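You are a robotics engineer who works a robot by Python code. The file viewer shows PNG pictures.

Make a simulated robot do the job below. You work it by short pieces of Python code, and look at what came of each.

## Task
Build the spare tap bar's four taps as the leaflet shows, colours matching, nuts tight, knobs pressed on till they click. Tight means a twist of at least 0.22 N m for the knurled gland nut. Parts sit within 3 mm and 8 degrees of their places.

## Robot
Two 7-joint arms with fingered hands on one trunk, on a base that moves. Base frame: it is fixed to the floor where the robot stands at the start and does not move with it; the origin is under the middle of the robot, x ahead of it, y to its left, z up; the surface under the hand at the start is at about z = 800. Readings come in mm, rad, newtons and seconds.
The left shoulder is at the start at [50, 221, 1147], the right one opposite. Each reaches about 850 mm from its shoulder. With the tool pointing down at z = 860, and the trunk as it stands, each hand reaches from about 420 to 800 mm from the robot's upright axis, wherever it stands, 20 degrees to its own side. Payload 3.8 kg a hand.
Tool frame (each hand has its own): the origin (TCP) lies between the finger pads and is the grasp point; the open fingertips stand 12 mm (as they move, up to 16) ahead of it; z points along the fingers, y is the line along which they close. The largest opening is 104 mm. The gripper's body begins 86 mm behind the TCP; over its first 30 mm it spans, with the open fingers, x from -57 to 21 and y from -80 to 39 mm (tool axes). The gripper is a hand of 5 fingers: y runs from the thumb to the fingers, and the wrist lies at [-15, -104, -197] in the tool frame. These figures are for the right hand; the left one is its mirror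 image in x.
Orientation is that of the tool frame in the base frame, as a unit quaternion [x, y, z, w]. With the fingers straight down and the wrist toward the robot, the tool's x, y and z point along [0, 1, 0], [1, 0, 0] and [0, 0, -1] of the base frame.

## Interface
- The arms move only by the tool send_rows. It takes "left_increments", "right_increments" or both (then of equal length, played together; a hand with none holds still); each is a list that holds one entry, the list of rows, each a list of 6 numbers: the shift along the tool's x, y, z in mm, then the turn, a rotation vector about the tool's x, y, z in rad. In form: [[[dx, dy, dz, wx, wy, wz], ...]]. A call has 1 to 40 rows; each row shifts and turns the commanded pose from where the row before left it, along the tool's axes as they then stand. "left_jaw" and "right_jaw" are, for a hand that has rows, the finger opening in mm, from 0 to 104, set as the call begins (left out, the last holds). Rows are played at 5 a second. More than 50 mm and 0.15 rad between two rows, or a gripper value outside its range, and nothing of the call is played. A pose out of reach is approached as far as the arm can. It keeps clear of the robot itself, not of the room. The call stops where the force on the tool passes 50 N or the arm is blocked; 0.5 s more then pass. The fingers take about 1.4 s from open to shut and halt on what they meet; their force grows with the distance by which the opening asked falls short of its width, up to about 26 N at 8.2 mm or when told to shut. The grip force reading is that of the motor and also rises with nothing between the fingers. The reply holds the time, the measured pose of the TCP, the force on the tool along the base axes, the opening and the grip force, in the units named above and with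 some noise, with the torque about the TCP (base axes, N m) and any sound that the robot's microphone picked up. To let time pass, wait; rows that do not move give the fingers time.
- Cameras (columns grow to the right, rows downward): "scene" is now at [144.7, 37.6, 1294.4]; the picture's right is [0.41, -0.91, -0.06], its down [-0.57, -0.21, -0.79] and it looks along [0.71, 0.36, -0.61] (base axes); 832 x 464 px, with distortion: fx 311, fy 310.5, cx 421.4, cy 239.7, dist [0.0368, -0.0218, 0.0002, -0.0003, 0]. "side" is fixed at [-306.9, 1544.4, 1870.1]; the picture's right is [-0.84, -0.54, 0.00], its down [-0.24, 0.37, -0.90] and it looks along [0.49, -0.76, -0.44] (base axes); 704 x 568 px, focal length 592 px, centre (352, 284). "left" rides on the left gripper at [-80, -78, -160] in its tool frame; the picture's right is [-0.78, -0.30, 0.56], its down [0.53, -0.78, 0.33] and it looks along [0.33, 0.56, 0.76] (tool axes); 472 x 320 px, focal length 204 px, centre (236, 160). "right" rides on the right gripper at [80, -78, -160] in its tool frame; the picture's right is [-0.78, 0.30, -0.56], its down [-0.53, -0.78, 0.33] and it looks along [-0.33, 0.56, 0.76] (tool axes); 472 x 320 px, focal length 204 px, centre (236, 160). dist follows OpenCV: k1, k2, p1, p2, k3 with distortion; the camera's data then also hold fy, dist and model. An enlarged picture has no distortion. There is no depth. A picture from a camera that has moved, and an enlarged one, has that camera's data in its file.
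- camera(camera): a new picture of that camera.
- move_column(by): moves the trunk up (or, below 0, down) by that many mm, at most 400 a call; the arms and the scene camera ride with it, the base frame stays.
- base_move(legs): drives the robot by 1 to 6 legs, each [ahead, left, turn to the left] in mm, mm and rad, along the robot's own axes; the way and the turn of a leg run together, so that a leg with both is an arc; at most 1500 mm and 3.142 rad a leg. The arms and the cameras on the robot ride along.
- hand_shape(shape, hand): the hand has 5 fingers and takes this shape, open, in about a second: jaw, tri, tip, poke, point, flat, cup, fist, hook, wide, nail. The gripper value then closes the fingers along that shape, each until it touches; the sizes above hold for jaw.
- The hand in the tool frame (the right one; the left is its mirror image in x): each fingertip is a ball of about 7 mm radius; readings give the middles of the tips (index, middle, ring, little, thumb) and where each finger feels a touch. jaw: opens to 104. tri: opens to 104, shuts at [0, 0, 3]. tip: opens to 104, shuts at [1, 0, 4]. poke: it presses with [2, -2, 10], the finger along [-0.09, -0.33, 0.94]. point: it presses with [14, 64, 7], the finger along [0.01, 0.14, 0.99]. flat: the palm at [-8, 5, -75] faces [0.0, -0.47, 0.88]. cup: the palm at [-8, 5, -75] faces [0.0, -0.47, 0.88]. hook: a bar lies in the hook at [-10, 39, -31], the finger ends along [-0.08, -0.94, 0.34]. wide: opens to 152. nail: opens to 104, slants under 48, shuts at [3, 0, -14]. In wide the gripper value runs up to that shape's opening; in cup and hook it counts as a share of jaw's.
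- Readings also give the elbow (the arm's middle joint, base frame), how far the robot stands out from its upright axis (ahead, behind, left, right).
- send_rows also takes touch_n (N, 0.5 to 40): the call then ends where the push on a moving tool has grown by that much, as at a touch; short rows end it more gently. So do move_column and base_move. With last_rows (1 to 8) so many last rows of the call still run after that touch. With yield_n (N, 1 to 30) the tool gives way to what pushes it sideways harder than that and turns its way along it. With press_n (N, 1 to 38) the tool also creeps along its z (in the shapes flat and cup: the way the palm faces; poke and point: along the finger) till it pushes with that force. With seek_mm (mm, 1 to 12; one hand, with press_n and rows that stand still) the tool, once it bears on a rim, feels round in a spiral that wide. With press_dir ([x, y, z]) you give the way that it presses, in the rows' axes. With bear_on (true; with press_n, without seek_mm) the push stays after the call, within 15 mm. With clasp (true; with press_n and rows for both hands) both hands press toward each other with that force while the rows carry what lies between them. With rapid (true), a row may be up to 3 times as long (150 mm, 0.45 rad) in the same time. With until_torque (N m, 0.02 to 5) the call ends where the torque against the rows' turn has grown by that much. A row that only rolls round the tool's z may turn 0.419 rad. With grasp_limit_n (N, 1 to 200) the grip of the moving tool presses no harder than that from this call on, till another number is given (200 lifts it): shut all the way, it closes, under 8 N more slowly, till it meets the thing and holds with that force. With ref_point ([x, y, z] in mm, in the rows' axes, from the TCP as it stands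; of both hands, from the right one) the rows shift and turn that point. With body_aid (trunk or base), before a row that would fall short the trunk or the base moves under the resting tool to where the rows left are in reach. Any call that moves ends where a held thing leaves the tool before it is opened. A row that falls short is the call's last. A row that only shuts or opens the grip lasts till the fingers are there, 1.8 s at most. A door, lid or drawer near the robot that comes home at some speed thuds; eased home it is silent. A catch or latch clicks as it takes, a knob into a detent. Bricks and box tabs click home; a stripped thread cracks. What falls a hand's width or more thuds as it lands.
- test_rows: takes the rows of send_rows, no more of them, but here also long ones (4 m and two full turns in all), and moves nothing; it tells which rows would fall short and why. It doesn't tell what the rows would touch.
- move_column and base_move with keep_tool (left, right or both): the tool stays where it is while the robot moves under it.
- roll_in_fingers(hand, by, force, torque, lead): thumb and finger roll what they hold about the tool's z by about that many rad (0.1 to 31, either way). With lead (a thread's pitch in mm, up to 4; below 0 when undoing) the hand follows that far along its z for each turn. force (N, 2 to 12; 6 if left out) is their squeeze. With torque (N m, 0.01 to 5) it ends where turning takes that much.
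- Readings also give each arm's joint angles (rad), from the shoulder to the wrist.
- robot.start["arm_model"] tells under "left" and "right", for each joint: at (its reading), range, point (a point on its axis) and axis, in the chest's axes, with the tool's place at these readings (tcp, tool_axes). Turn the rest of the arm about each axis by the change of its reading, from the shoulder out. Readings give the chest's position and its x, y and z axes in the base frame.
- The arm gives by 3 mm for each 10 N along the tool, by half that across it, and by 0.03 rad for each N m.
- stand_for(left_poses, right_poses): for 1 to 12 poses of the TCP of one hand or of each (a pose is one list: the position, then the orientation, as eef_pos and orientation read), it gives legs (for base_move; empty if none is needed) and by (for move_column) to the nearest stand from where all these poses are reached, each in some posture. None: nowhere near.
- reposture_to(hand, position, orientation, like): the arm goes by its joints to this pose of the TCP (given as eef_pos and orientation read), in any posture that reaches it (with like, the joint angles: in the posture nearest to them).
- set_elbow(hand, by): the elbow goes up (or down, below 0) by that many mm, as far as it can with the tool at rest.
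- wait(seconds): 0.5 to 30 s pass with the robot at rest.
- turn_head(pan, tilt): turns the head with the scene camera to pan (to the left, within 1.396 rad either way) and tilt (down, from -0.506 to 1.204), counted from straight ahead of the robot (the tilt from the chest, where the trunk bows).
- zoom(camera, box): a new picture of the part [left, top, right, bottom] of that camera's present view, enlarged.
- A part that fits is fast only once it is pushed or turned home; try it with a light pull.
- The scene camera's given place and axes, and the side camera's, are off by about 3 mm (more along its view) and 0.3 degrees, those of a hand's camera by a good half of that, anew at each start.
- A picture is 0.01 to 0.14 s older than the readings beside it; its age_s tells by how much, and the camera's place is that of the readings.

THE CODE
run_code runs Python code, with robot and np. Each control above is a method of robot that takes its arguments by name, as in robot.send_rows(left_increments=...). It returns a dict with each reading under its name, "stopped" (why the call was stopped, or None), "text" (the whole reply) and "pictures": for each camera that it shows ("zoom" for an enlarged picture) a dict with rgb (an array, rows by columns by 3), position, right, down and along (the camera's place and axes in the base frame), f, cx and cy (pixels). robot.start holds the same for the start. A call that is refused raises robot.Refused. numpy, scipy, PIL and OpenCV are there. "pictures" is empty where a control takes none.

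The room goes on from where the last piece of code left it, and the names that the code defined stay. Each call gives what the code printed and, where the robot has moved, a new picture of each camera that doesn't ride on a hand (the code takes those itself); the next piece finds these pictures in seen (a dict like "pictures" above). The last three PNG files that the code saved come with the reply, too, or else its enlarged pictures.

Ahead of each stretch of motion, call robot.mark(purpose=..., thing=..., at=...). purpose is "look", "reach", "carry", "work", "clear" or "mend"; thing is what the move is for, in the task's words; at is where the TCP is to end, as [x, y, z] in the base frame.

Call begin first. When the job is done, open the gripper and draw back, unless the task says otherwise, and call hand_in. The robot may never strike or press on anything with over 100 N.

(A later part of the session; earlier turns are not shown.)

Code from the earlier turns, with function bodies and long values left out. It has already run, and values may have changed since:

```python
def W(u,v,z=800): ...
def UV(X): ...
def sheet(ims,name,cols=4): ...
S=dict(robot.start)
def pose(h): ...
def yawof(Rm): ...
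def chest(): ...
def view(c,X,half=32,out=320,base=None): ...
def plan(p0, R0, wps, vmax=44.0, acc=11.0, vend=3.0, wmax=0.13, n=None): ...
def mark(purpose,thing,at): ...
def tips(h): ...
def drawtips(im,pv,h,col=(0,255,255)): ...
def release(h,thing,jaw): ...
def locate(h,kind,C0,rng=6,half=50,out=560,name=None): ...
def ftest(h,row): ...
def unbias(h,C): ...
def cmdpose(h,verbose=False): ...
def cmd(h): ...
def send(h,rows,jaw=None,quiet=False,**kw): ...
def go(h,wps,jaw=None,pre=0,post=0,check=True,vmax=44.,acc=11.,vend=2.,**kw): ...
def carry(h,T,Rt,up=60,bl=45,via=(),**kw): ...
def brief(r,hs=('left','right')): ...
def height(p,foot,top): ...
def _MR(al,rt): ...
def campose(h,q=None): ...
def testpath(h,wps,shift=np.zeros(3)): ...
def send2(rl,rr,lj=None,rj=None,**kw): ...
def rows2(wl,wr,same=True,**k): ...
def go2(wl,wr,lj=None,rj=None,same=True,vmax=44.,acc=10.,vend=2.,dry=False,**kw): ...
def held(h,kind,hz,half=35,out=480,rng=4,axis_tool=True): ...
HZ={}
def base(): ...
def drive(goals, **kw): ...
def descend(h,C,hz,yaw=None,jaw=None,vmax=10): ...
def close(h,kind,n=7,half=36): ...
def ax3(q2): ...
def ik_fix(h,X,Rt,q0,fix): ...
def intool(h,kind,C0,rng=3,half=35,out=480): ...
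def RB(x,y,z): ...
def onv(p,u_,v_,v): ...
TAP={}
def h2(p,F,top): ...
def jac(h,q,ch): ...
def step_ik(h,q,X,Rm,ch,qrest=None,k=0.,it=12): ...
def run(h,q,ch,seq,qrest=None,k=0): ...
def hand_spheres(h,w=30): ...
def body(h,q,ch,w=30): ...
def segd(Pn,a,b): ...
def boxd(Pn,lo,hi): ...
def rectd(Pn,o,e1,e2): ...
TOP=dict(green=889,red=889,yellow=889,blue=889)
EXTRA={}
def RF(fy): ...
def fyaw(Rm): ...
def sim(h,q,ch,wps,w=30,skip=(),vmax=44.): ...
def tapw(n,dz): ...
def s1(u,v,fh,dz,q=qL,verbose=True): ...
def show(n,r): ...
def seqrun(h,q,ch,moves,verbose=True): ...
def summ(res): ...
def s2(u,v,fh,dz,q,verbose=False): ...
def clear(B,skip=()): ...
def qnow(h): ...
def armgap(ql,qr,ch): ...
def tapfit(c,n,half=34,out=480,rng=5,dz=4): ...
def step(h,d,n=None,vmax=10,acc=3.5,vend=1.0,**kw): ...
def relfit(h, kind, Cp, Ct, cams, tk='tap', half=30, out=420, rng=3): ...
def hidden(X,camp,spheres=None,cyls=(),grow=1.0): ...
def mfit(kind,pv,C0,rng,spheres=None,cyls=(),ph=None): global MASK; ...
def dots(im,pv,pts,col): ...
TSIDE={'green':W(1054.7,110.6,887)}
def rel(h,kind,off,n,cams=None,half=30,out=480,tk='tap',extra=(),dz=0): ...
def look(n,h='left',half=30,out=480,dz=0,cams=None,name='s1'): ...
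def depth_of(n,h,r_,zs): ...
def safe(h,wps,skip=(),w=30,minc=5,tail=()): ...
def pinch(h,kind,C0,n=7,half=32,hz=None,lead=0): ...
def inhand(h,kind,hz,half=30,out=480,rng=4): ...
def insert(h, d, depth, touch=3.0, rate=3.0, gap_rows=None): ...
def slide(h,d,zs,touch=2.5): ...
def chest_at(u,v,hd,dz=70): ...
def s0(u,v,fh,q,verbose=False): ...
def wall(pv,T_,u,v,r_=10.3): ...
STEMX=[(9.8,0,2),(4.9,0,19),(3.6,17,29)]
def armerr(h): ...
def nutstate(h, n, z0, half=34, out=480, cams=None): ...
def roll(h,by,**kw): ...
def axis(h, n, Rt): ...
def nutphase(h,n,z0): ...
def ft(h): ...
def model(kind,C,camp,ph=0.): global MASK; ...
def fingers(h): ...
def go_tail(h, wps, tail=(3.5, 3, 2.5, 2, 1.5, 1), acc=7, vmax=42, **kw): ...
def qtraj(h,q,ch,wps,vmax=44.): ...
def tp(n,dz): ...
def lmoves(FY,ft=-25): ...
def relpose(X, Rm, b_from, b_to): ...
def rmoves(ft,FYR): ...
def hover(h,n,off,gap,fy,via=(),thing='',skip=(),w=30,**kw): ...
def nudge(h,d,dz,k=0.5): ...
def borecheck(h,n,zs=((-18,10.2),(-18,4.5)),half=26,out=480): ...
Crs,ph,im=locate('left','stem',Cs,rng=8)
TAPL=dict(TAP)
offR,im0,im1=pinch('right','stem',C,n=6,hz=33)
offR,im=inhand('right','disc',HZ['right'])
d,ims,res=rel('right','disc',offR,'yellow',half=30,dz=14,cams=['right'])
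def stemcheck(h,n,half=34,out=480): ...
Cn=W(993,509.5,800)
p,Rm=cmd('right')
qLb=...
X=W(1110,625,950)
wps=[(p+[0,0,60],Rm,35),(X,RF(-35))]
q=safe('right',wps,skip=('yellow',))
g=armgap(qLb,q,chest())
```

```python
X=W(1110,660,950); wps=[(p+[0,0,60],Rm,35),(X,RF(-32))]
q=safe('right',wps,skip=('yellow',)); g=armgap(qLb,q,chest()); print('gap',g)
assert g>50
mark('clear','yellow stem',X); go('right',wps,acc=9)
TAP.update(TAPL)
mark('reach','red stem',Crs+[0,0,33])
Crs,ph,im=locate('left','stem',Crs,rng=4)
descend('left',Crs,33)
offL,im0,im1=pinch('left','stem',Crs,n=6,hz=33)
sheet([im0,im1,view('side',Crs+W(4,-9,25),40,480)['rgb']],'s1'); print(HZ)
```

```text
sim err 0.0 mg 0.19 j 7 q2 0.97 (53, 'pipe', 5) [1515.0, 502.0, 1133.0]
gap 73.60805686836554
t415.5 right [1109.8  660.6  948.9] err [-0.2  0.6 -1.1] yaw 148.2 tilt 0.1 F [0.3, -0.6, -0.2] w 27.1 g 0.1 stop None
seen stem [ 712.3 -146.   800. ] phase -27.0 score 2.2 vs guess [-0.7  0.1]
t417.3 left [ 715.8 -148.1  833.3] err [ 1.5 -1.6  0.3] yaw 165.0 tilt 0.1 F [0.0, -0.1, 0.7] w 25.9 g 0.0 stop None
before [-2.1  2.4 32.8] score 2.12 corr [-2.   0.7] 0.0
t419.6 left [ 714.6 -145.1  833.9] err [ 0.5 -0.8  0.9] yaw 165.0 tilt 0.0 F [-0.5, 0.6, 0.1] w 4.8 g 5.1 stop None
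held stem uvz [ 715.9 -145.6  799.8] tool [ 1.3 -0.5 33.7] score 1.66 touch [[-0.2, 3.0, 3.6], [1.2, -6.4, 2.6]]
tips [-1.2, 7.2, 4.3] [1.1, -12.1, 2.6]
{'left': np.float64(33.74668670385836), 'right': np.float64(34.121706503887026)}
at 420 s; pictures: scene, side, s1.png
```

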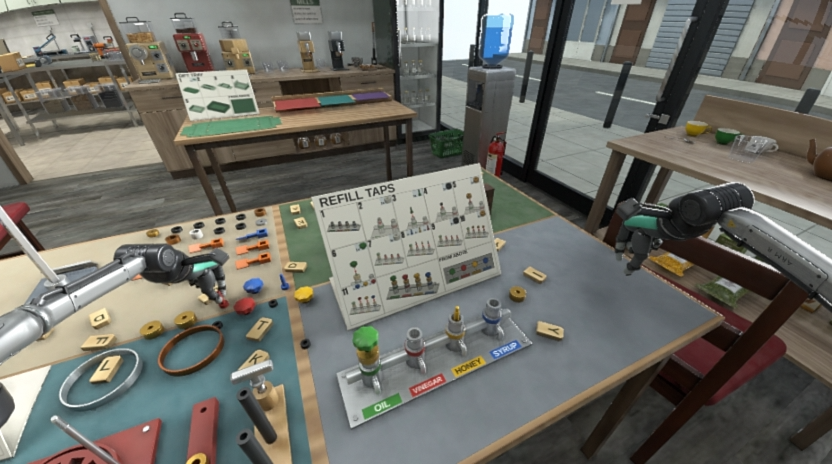

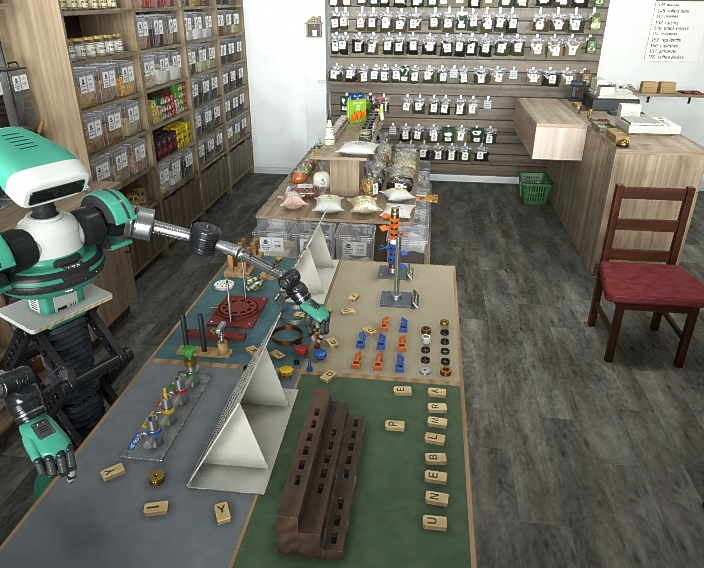

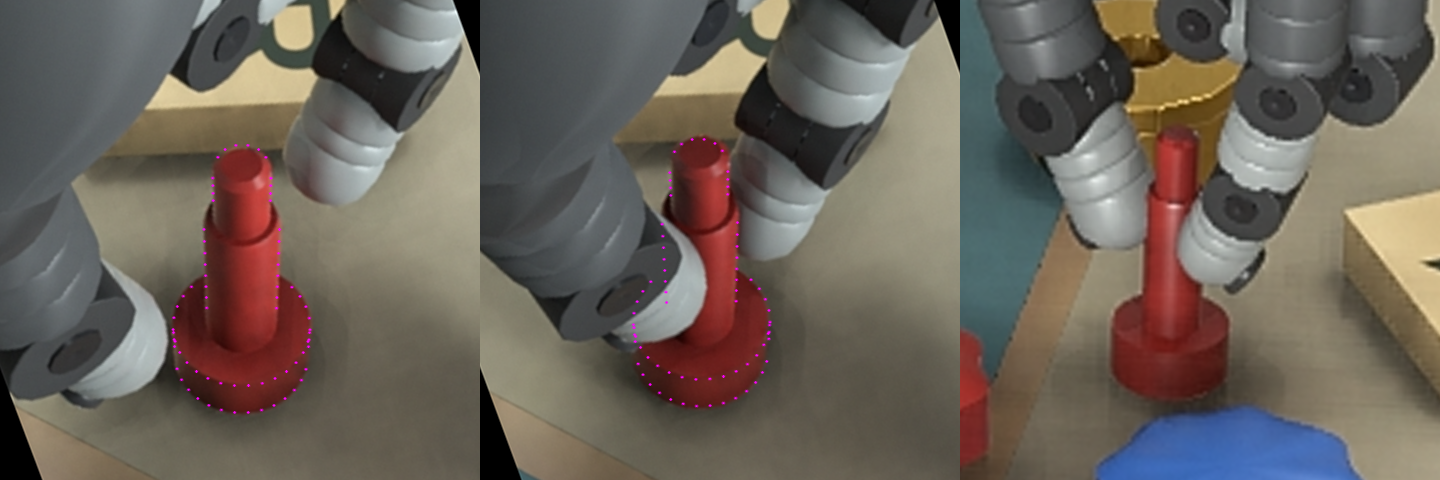

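```python
EXTRA.pop('rs'); p,Rm=cmd('left'); offL=np.array([1.0,0.0,HZ['left']])
hover('left','red',offL,4.5,-25,via=[(p+[0,0,135],Rm,80),(W(960,70,1010),RF(-22),120),(tp('red',115),RF(-25),45)],thing='red stem')
offL,im=inhand('left','disc',HZ['left'])
d,ims,res=rel('left','disc',offL,'red',half=30,dz=4); print(d,armerr('left')); sheet(ims,'s1')
```

```text
sim err 0.0 mg 0.52 j 4 q2 1.11 (38, 'rk', 5) [1103.0, -174.0, 1144.0]
t425.3 left [1048.8  211.4  926.4] err [0.2 0.7 1.2] yaw 155.2 tilt 0.3 F [-1.0, -0.9, -0.2] w 2.1 g 3.5 stop None
in hand disc [ 0.9 -2.2 33.7] 2.12
   left tap [1048.7  209.1  887. ] rel [ 2.4 -0.9  5.6] tool [-0.2 -2.6 -5.6] scores 2.15 2.03
   side tap [1054.2  200.9  887. ] rel [ 2.4 -1.7  5.6] tool [ 0.5 -2.9 -5.6] scores 0 2.02
rel uvz [ 2.3 -1.   5.8] tool [-0.1 -2.6 -5.8] miss 0.31
[-0.1 -2.6 -5.8] [-0.1 -0.4 -1.1]
at 425 s; pictures: scene, side, s1.png
```

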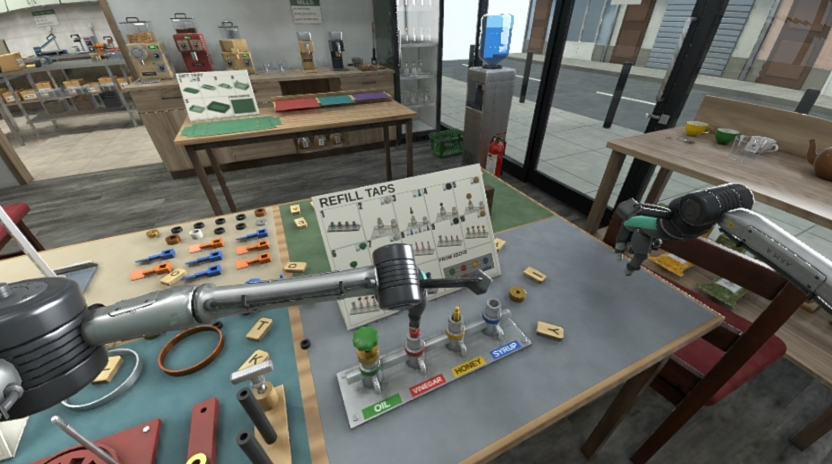

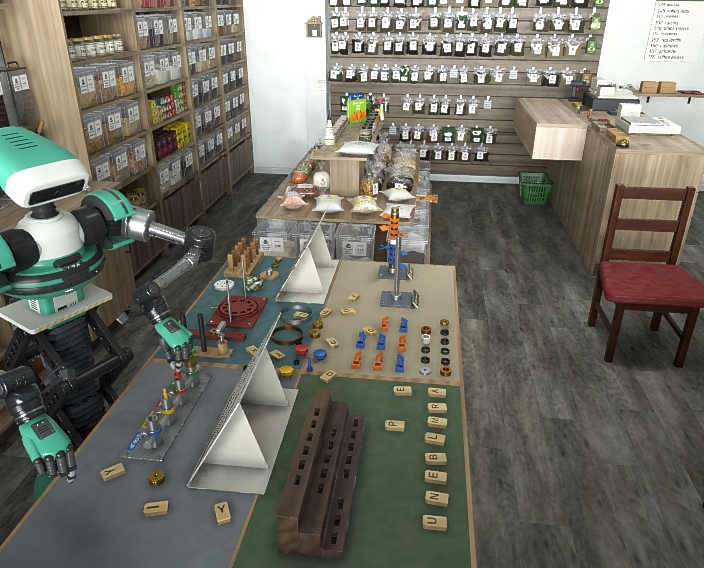

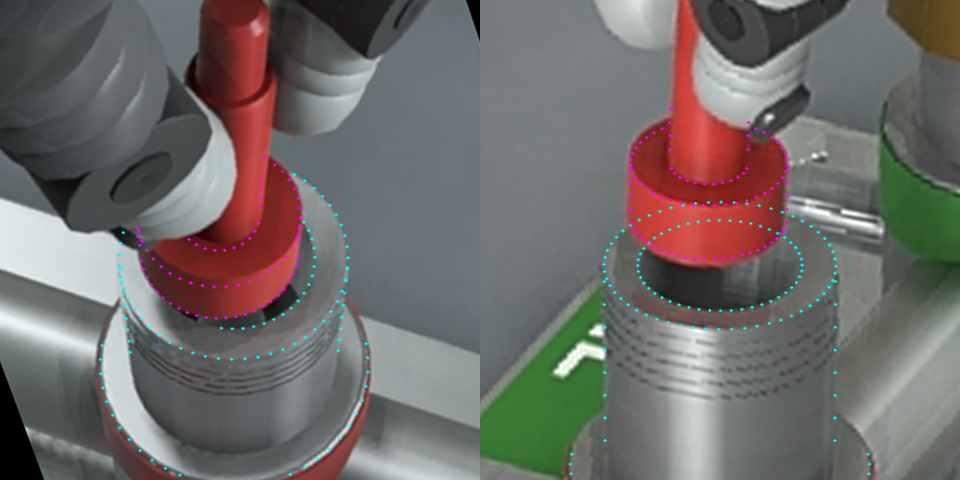

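```python
nudge('left',d,3.4)
d,ims,res=rel('left','disc',offL,'red',half=30,dz=4); print(d,armerr('left')); sheet(ims,'s1')
```

```text
nudge [0.  2.3]
   left tap [1048.7  208.9  887. ] rel [0.  0.2 1.1] tool [-0.2  0.1 -1.1] scores 2.22 1.86
   side tap [1054.2  200.9  887. ] rel [ 0.1 -0.7  1.1] tool [ 0.6 -0.4 -1.1] scores 0 1.96
rel uvz [-0.   0.1  1.3] tool [-0.1  0.  -1.3] miss 0.32
[-0.1  0.  -1.3] [ 0.1  0.1 -1. ]
at 426 s; pictures: scene, side, s1.png
```

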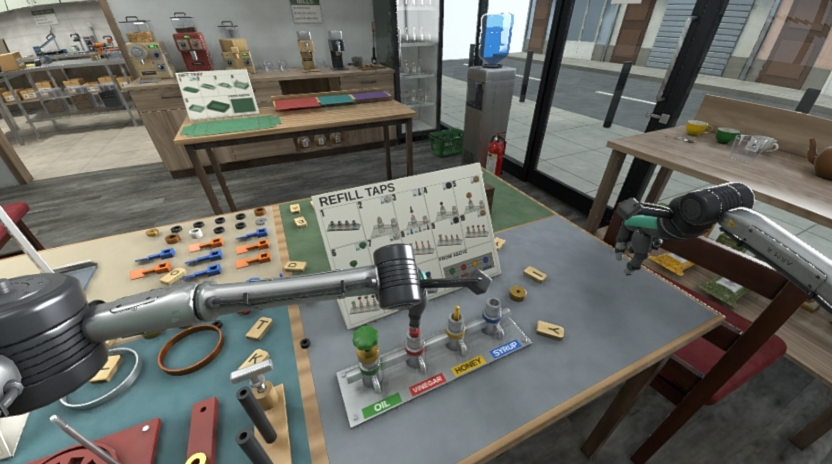

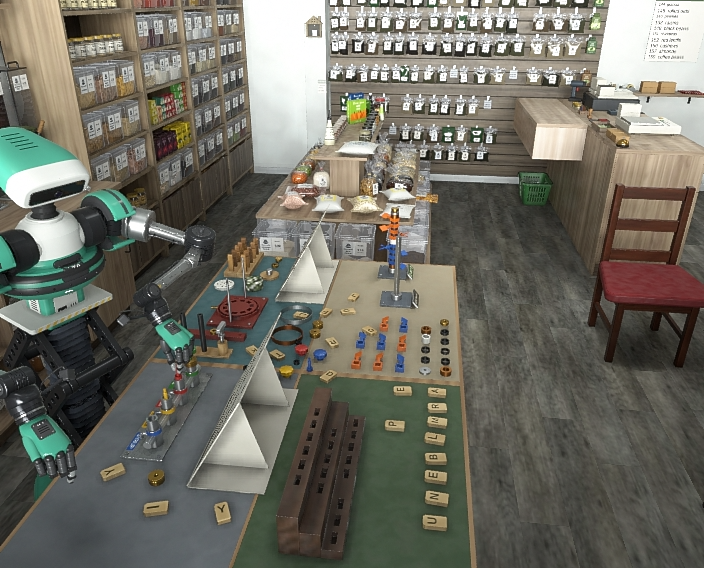

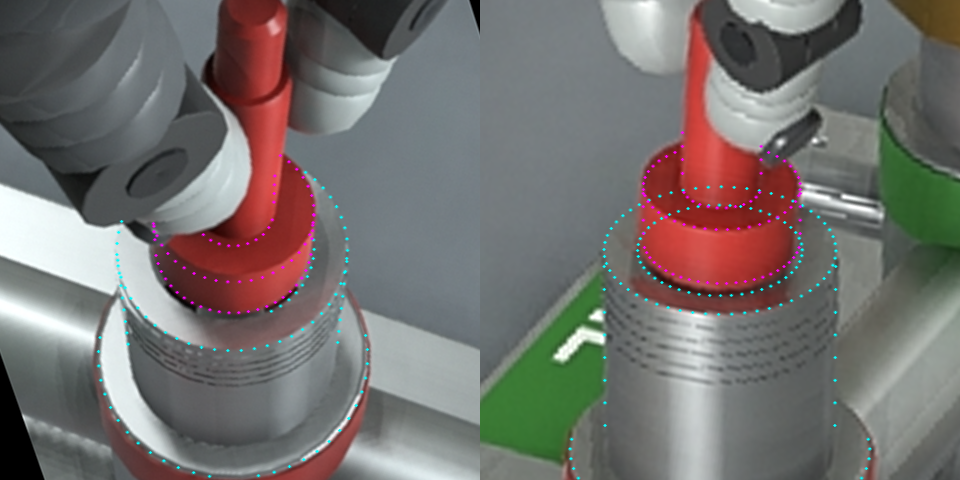

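```python
z0=campose('left')[0][2]
r=slide('left',np.array([-0.1,-0.2,-1.3]),[0.5,0.7,1,1.2,1.5,2,2.5,3,3,2.2,1.5],touch=2.5)
went=z0-(campose('left')[0][2]+pose('left')[0][2])/2; print('went',went)
if went>14:
    release('left','red stem',28); sheet(stemcheck('left','red'),'s1')
else: look('red',half=34,dz=10)
```

```text
t428.7 [1045.6  213.3  904.8] F [-0.8, 0.2, 1.6] went down 19.0 of 19.1 gap was 1.3 |  []
went 17.38583361982444
at 431 s; pictures: scene, side, s1.png
```

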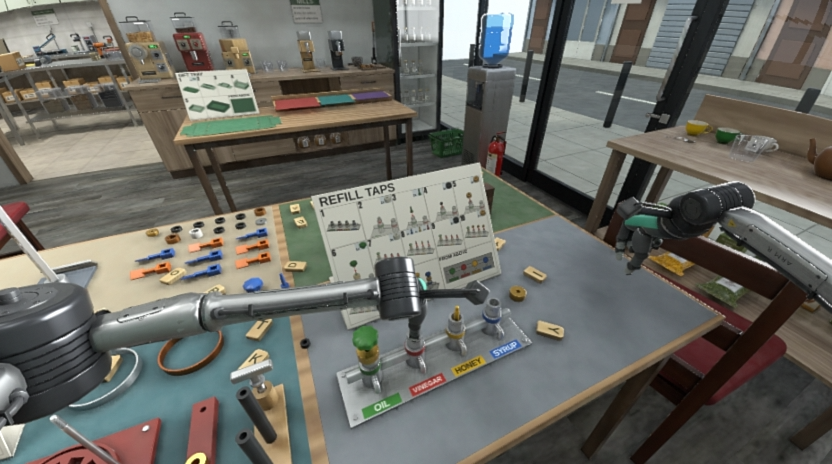

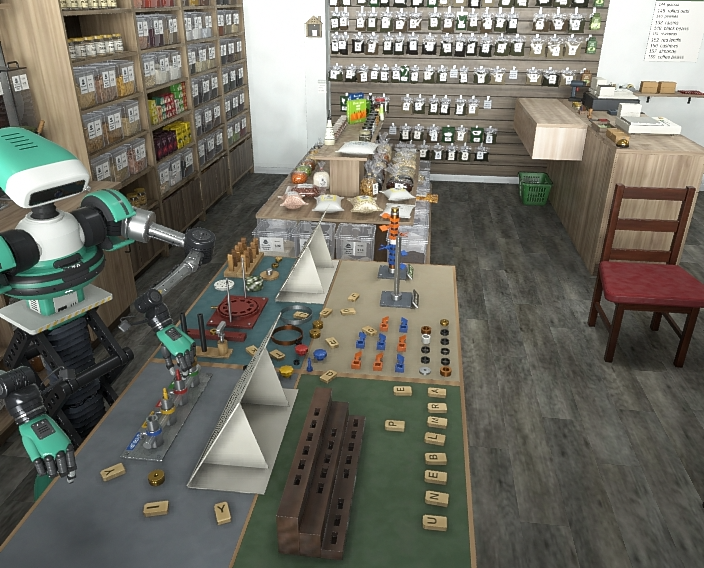

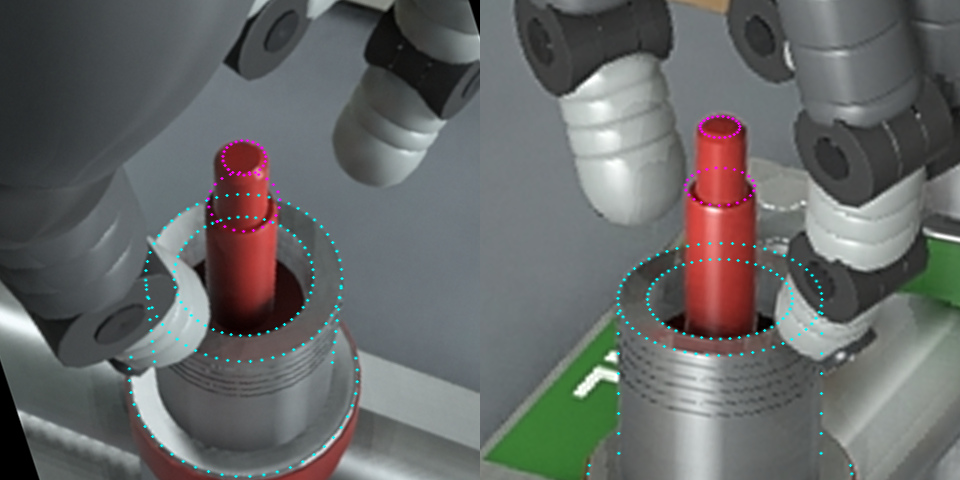

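```python
TOP['red']=916; p,Rm=cmd('left'); Cs=W(714,-10,800)
for f in(-25,-32,-40):
    wps=[(p+[0,0,85],Rm,60),(W(950,20,1000),RF((f-25)/2),100),(Cs+W(10,-20,160),RF(f),80),(Cs+[0,0,72],RF(f))]
    q,r=sim('left',qnow('left'),chest(),wps,w=28,skip=('red','bs')); show(str(f),r)
    q,r=sim('left',q,chest(),[(Cs+[0,0,33],RF(f))],w=28,skip=('bs',)); show('   down',r); print(q)
sheet([view('side',W(780,60,930),190,700)['rgb'],view('scene',W(780,60,930),190,700)['rgb']],'s1')
```

```text
-25 err 0.0 mg 0.48 j 4 q2 1.11 (36, 'leaf1', 23) [1103.0, -182.0, 1142.0]
      down err 0.0 mg 0.24 j 4 q2 0.52 (31, 'leaf1', 23) [1109.0, -137.0, 1127.0]
[ 1.3  0.4 -1.3  0.3  1.5 -0.7 -0.2]
   -32 err 0.0 mg 0.42 j 4 q2 1.12 (42, 'green', 5) [1103.0, -169.0, 1142.0]
      down err 17.2 mg 0.36 j 4 q2 0.46 (36, 'yk', 5) [1109.0, -160.0, 1123.0]
[ 1.3  0.5 -1.3  0.4  1.6 -0.7 -0.3]
   -40 err 4.2 mg 0.15 j 4 q2 1.13 (42, 'green', 5) [1104.0, -133.0, 1148.0]
      down err 52.4 mg 0.0 j 4 q2 0.29 (31, 'yk', 5) [1113.0, -110.0, 1132.0]
[ 1.3  0.3 -1.2  0.   1.8 -0.8 -0.8]
at 431 s; pictures: scene, side, s1.png
```

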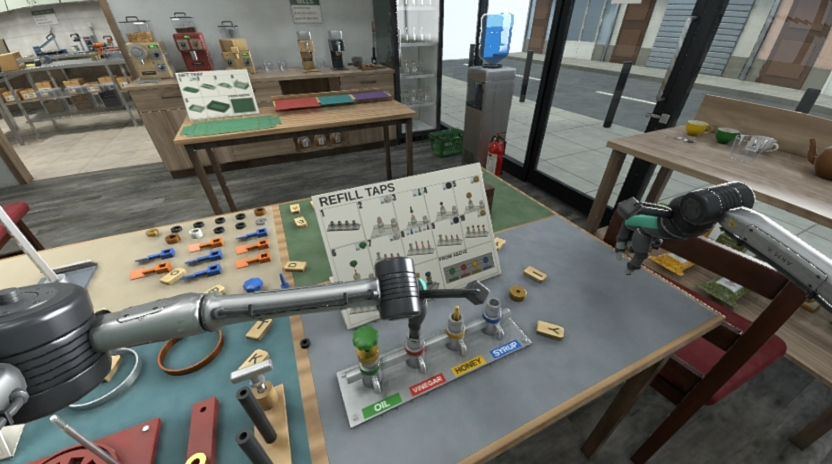

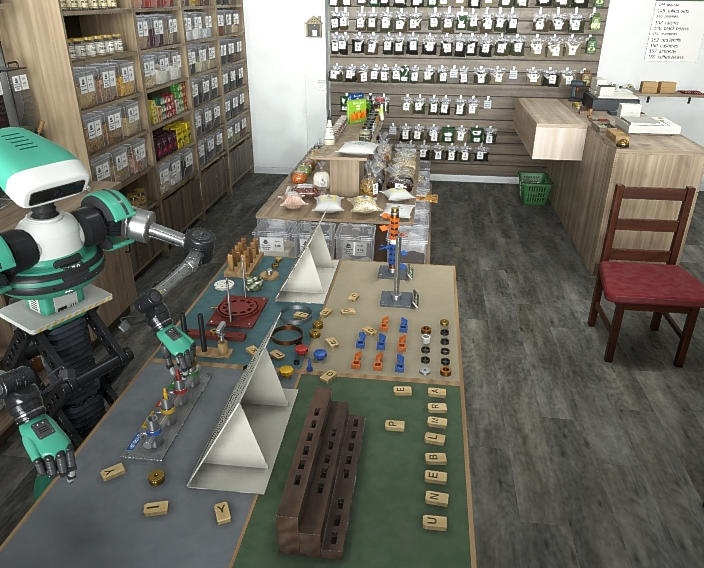

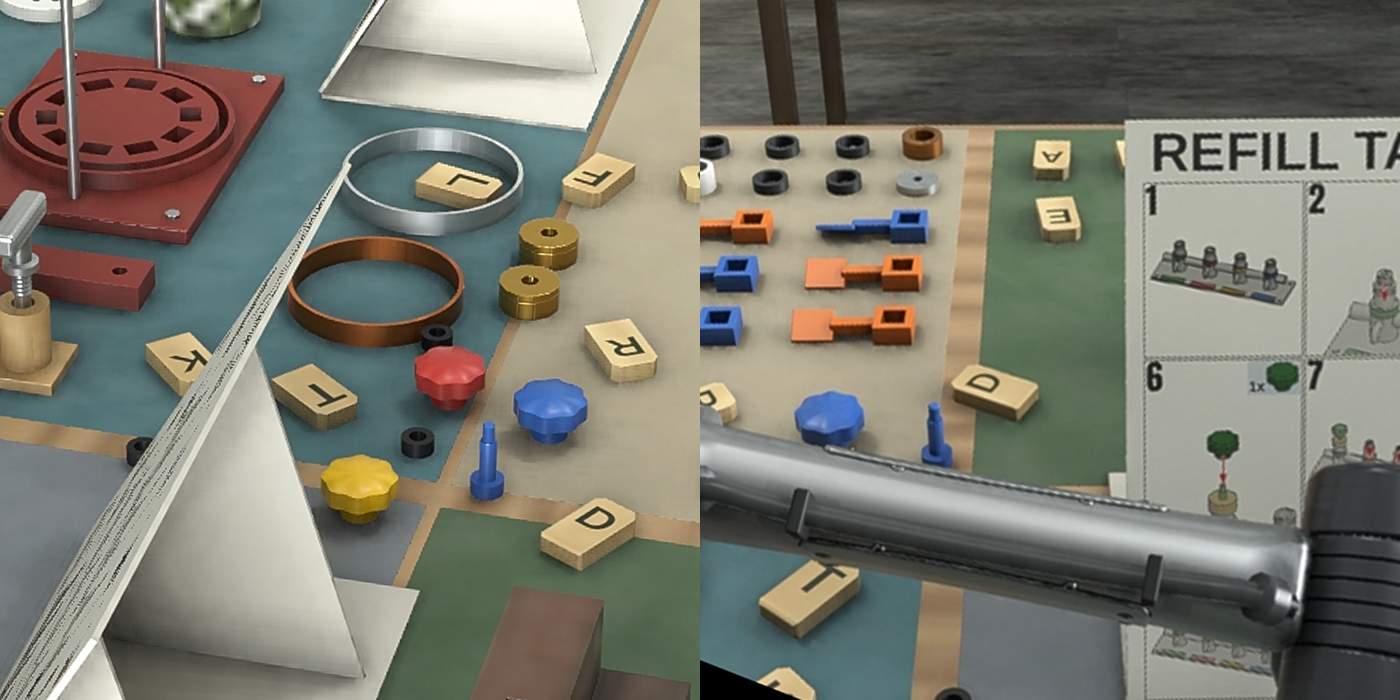

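```python
np.set_printoptions(precision=2,suppress=True)
for f in(-22,-18,-14,-10):
    wps=[(p+[0,0,85],Rm,60),(W(950,10,1000),RF((f-25)/2),100),(Cs+W(10,-20,160),RF(f),80),(Cs+[0,0,72],RF(f))]
    q,r=sim('left',qnow('left'),chest(),wps,w=28,skip=('red','bs')); show(str(f),r)
    q,r=sim('left',q,chest(),[(Cs+[0,0,33],RF(f))],w=28,skip=('bs',)); show('   down',r); print(q)
# blue knob, the farthest part
for f in(-10,0,10,20):
    Ck=W(692,-80,800); wps=[(p+[0,0,85],Rm,60),(W(950,10,1000),RF((f-25)/2),100),(Ck+W(10,0,160),RF(f),80),(Ck+[0,0,23],RF(f))]
    q,r=sim('left',qnow('left'),chest(),wps,w=56,skip=('red','bs','bk')); show('bk'+str(f),r); print(q)
np.set_printoptions(precision=1,suppress=True)
```

```text
-22 err 0.0 mg 0.46 j 4 q2 1.12 (31, 'leaf1', 23) [1103.0, -184.0, 1142.0]
      down err 0.0 mg 0.33 j 4 q2 0.53 (25, 'leaf1', 23) [1108.0, -149.0, 1126.0]
[ 1.28  0.42 -1.34  0.37  1.39 -0.65 -0.03]
   -18 err 0.0 mg 0.46 j 4 q2 1.12 (23, 'leaf1', 23) [1103.0, -186.0, 1142.0]
      down err 0.0 mg 0.4 j 4 q2 0.53 (18, 'leaf1', 23) [1108.0, -155.0, 1126.0]
[ 1.28  0.44 -1.37  0.43  1.3  -0.65  0.15]
   -14 err 0.0 mg 0.46 j 4 q2 1.11 (15, 'leaf1', 23) [1103.0, -186.0, 1142.0]
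      down err 0.0 mg 0.43 j 4 q2 0.54 (11, 'leaf1', 23) [1108.0, -158.0, 1126.0]
[ 1.28  0.45 -1.39  0.47  1.21 -0.66  0.31]
   -10 err 0.0 mg 0.46 j 4 q2 1.1 (8, 'leaf1', 23) [1103.0, -184.0, 1142.0]
      down err 0.0 mg 0.45 j 4 q2 0.53 (5, 'leaf1', 23) [1108.0, -157.0, 1126.0]
[ 1.28  0.45 -1.4   0.49  1.13 -0.68  0.45]
   bk-10 err 16.1 mg 0.2 j 4 q2 1.13 (-5, 'rk', 5) [1109.0, -160.0, 1121.0]
[ 1.26  0.46 -1.37  0.28  1.37 -0.62  0.11]
   bk0 err 14.1 mg 0.32 j 4 q2 1.1 (-2, 'rk', 5) [1109.0, -169.0, 1122.0]
[ 1.27  0.49 -1.45  0.4   1.17 -0.66  0.53]
   bk10 err 12.3 mg 0.23 j 4 q2 1.07 (3, 'rk', 5) [1110.0, -143.0, 1123.0]
[ 1.28  0.4  -1.45  0.28  1.05 -0.72  0.74]
   bk20 err 19.7 mg 0.0 j 4 q2 1.04 (2, 'rk', 5) [1119.0, -97.0, 1124.0]
[ 1.3   0.24 -1.45  0.04  1.01 -0.74  0.85]
at 431 s; pictures: none, as the robot has not moved
```

```python
f=-21
wps=[(p+[0,0,85],Rm,60),(W(950,10,1000),RF((f-25)/2),100),(Cs+W(10,-20,160),RF(f),80),(Cs+[0,0,70],RF(f))]
safe('left',wps,w=28,skip=('red','bs'),tail=[(Cs+[0,0,33],RF(f))]); mark('reach','blue stem',Cs+[0,0,33]); go('left',wps)
C,ph,im=locate('left','stem',Cs,rng=8)
sheet([im,view('side',W(790,50,1020),90,560)['rgb'],view('scene',W(790,50,1020),90,560)['rgb']],'s1')
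```

```text
sim err 0.0 mg 0.35 j 4 q2 1.12 (24, 'leaf1', 23) [1108.0, -151.0, 1126.0]
t434.7 left [712.7 -11.4 868.6] err [-1.3 -1.4 -1.4] yaw 158.9 tilt 0.2 F [-0.2, 0.4, 0.6] w 30.2 g 0.1 stop None
seen stem [714.8  -9.1 800. ] phase -23.4 score 2.39 vs guess [0.8 0.9]
at 435 s; pictures: scene, side, s1.png
```

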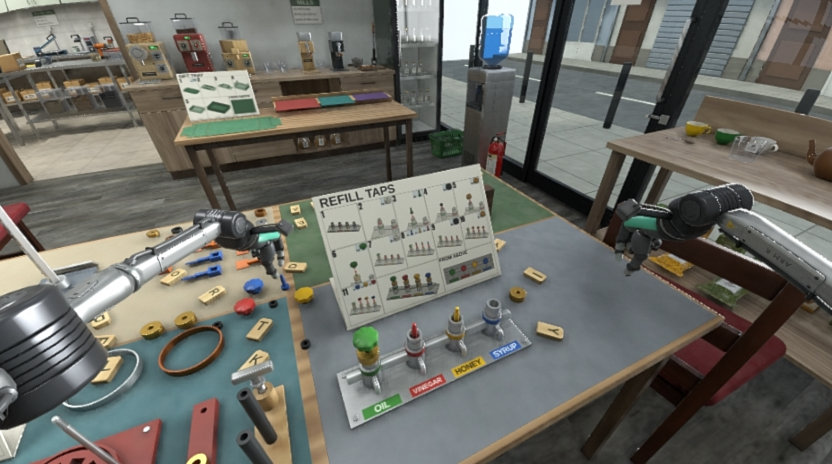

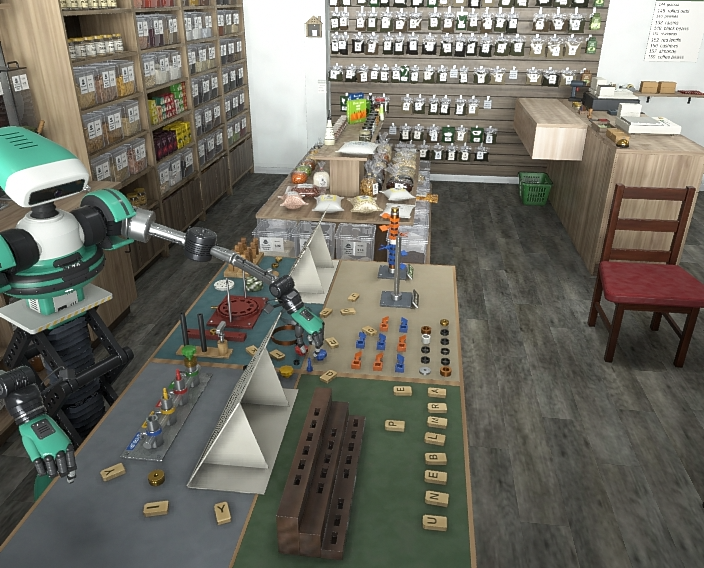

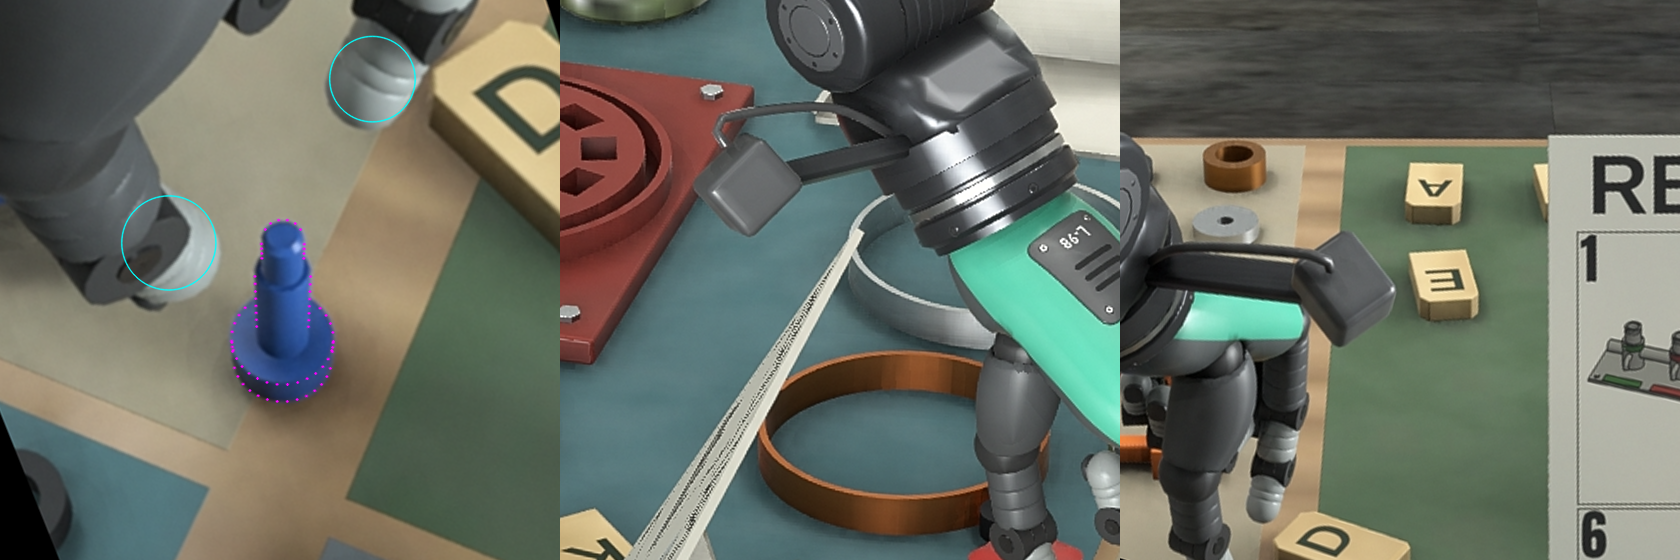

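```python
descend('left',C,33)
offL,im0,im1=pinch('left','stem',C,n=6,hz=33)
sheet([im0,im1,view('side',C+W(4,-9,25),40,480)['rgb']],'s1'); print(HZ,S['left_joint angles'])
```

```text
t436.5 left [715.6 -11.  831.5] err [-1.1 -1.2 -1.5] yaw 158.9 tilt 0.2 F [-0.4, 0.7, 0.1] w 30.2 g 0.0 stop None
before [-1.8  3.7 31.9] score 2.31 corr [-1.7  2. ] -1.3
t438.9 left [714.1  -8.  834.9] err [-1.3 -0.5  0.6] yaw 158.9 tilt 0.2 F [1.2, 0.4, 0.4] w 6.5 g 6.2 stop None
held stem uvz [716.4  -9.4 799. ] tool [ 0.6  0.  34. ] score 2.12 touch [[-0.5, 2.3, 3.9], [0.0, -5.9, 2.8]]
tips [-1.0, 8.1, 3.7] [0.3, -12.1, 2.9]
{'left': np.float64(33.94870719061828), 'right': np.float64(34.121706503887026)} [1.262, 0.422, -1.278, 0.389, 1.302, -0.654, 0.023]
at 439 s; pictures: scene, side, s1.png
```

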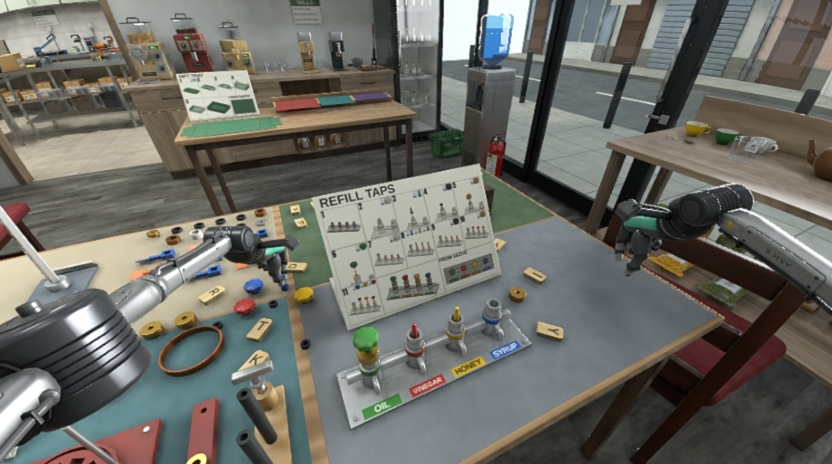

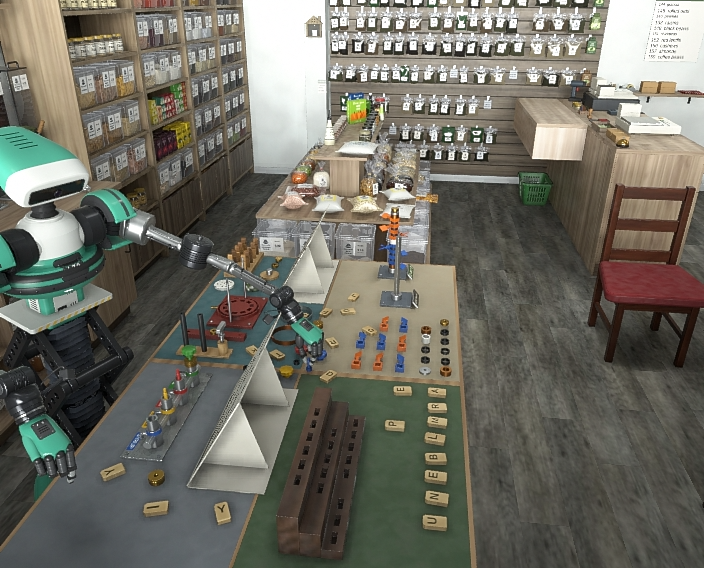

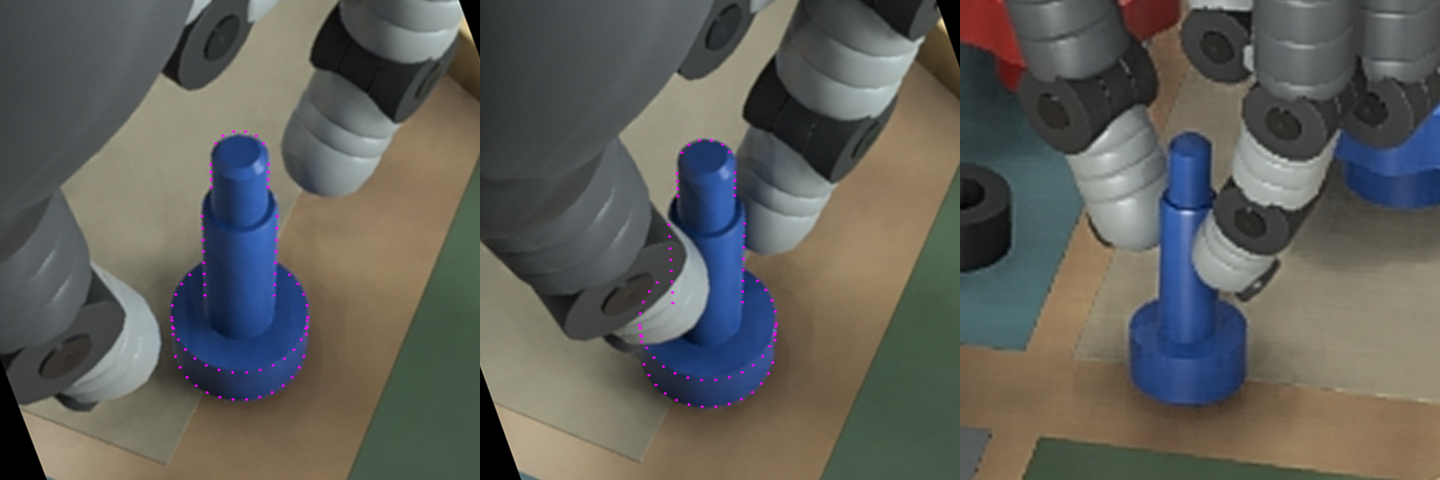

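```python
EXTRA.pop('bs'); p,Rm=cmd('left'); offL=np.array([0.6,-0.8,HZ['left']]); print({k:UV(v) for k,v in TAP.items()})
hover('left','blue',offL,4.5,-25,via=[(p+W(5,-10,130),Rm,80),(W(985,25,1005),RF(-23),130),(tp('blue',108),RF(-25),50)],thing='blue stem')
offL,im=inhand('left','disc',HZ['left'])
d,ims,res=rel('left','disc',offL,'blue',half=30,dz=4); print(d,armerr('left')); sheet(ims,'s1')
```

```text
{'green': array([1048.7,  119.6,  887. ]), 'red': array([1048.2,  209.8,  887. ]), 'yellow': array([1047.3,  299.9,  887. ]), 'blue': array([1046.7,  390. ,  887. ])}
   sim err 0.0 mg 0.25 j 2 q2 1.09 (26, 'leaf1', 23) [1165.0, 7.0, 1153.0]
t445.0 left [1047.7  391.5  926. ] err [1.5 0.6 0.6] yaw 155.0 tilt 0.3 F [0.0, 0.3, 0.3] w 4.1 g 3.3 stop None
in hand disc [ 0.4  0.9 33.9] 1.92
   left tap [1048.3  389.3  887. ] rel [-1.4  0.5  4.2] tool [ 0.1  1.4 -4.2] scores 2.32 1.85
   side tap [1052.9  381.3  887. ] rel [ 1.6 -2.   4.2] tool [ 1.2 -2.3 -4.2] scores 0 2.07
rel uvz [-0.1  1.   6.6] tool [-0.8  0.5 -6.6] miss 0.08
[-0.8  0.5 -6.6] [-0.4 -1.4 -0.1]
at 445 s; pictures: scene, side, s1.png
```

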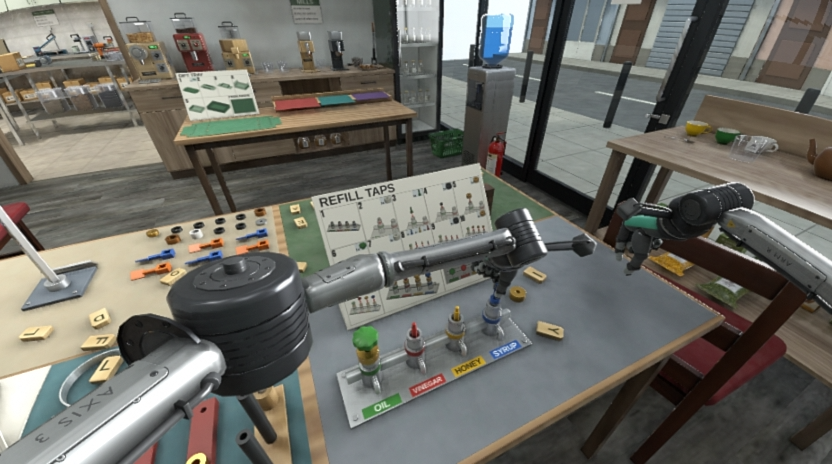

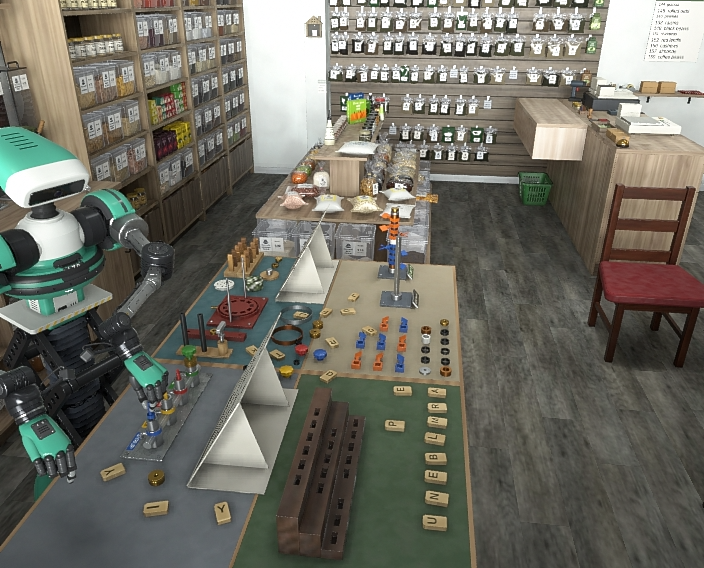

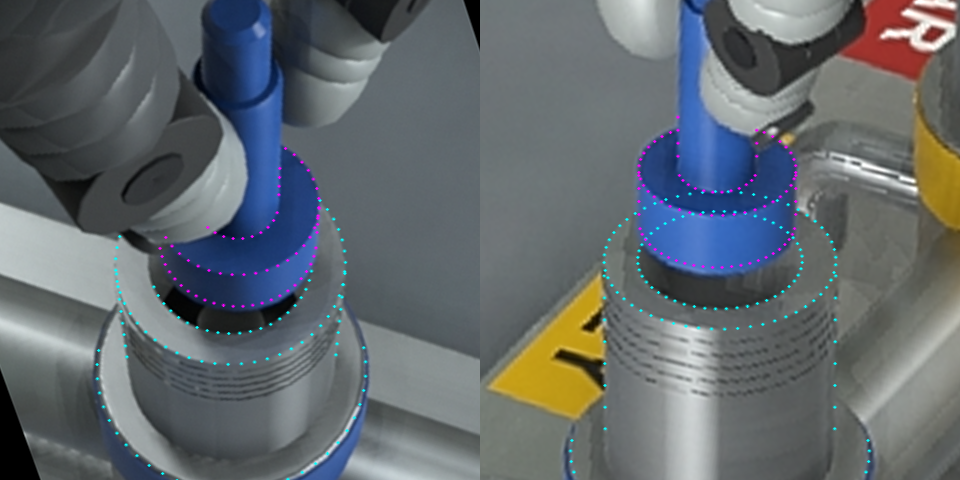

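```python
nudge('left',np.array([-0.6,0.6]),3.8,k=0.35)
d,ims,res=rel('left','disc',offL,'blue',half=30,dz=4); print(d,armerr('left')); sheet(ims,'s1')
```

```text
nudge [ 0.5 -1.1]
   left tap [1047.5  388.7  887. ] rel [-0.9 -1.4  1. ] tool [ 1.7  0.3 -1. ] scores 2.19 2.08
   side tap [1052.9  381.3  887. ] rel [ 1.1 -3.4  1. ] tool [ 2.6 -2.4 -1. ] scores 0 1.96
rel uvz [-0.1 -1.2  2.7] tool [ 1.1 -0.4 -2.7] miss 0.17
[ 1.1 -0.4 -2.7] [ 1.2 -0.7 -0.7]
at 446 s; pictures: scene, side, s1.png
```

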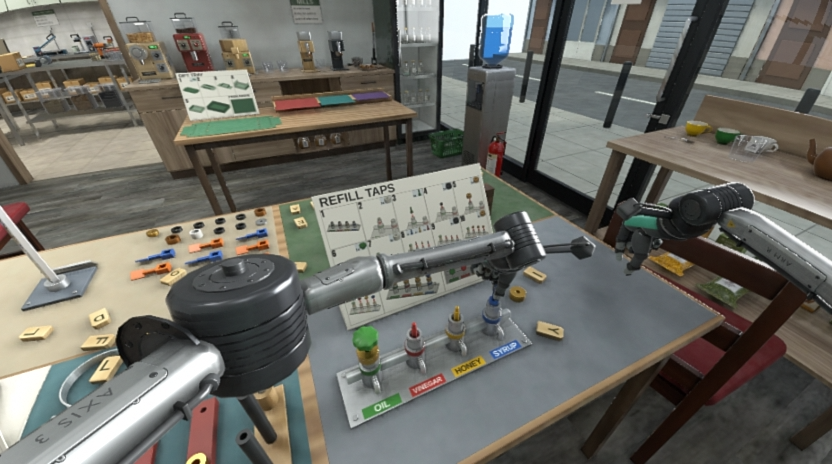

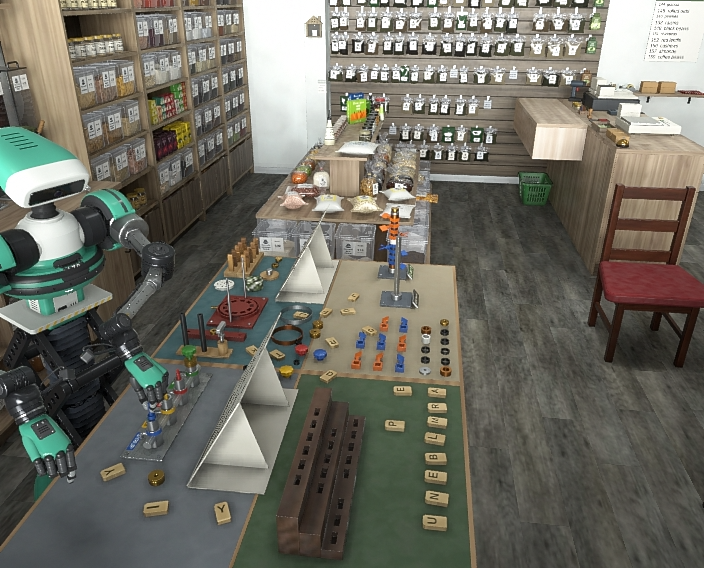

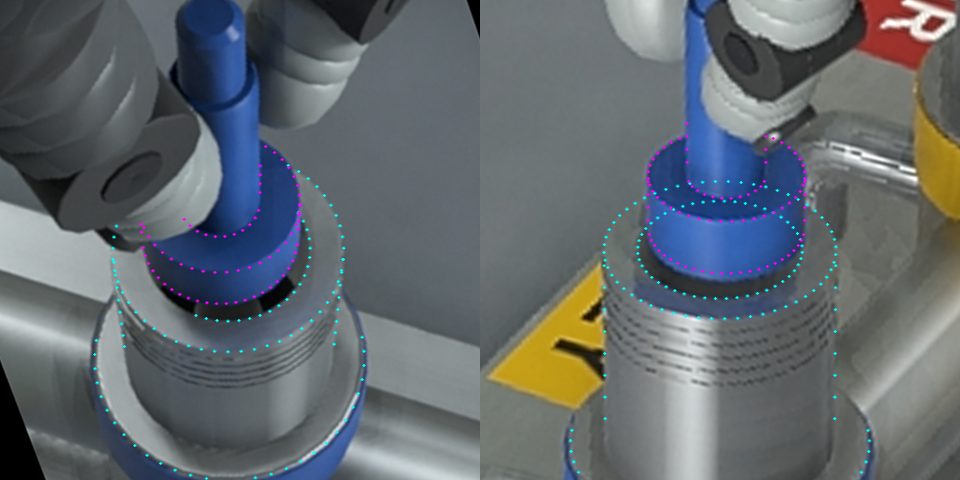

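```python
z0=campose('left')[0][2]
r=slide('left',np.array([0.85,0.0,-2.2]),[0.4,0.6,0.9,1.1,1.3,1.6,2,2.5,3,3,2.2,1.5],touch=2.5)
went=z0-(campose('left')[0][2]+pose('left')[0][2])/2; print('went',went)
if went>14:
    release('left','blue stem',33); sheet(stemcheck('left','blue'),'s1')
else: look('blue',half=34,dz=10)
```

```text
t448.5 [1045.3  389.2  902.8] F [0.8, 0.2, 1.3] went down 19.9 of 20.1 gap was 2.2 |  []
went 19.398826262631815
at 450 s; pictures: scene, side, s1.png
```

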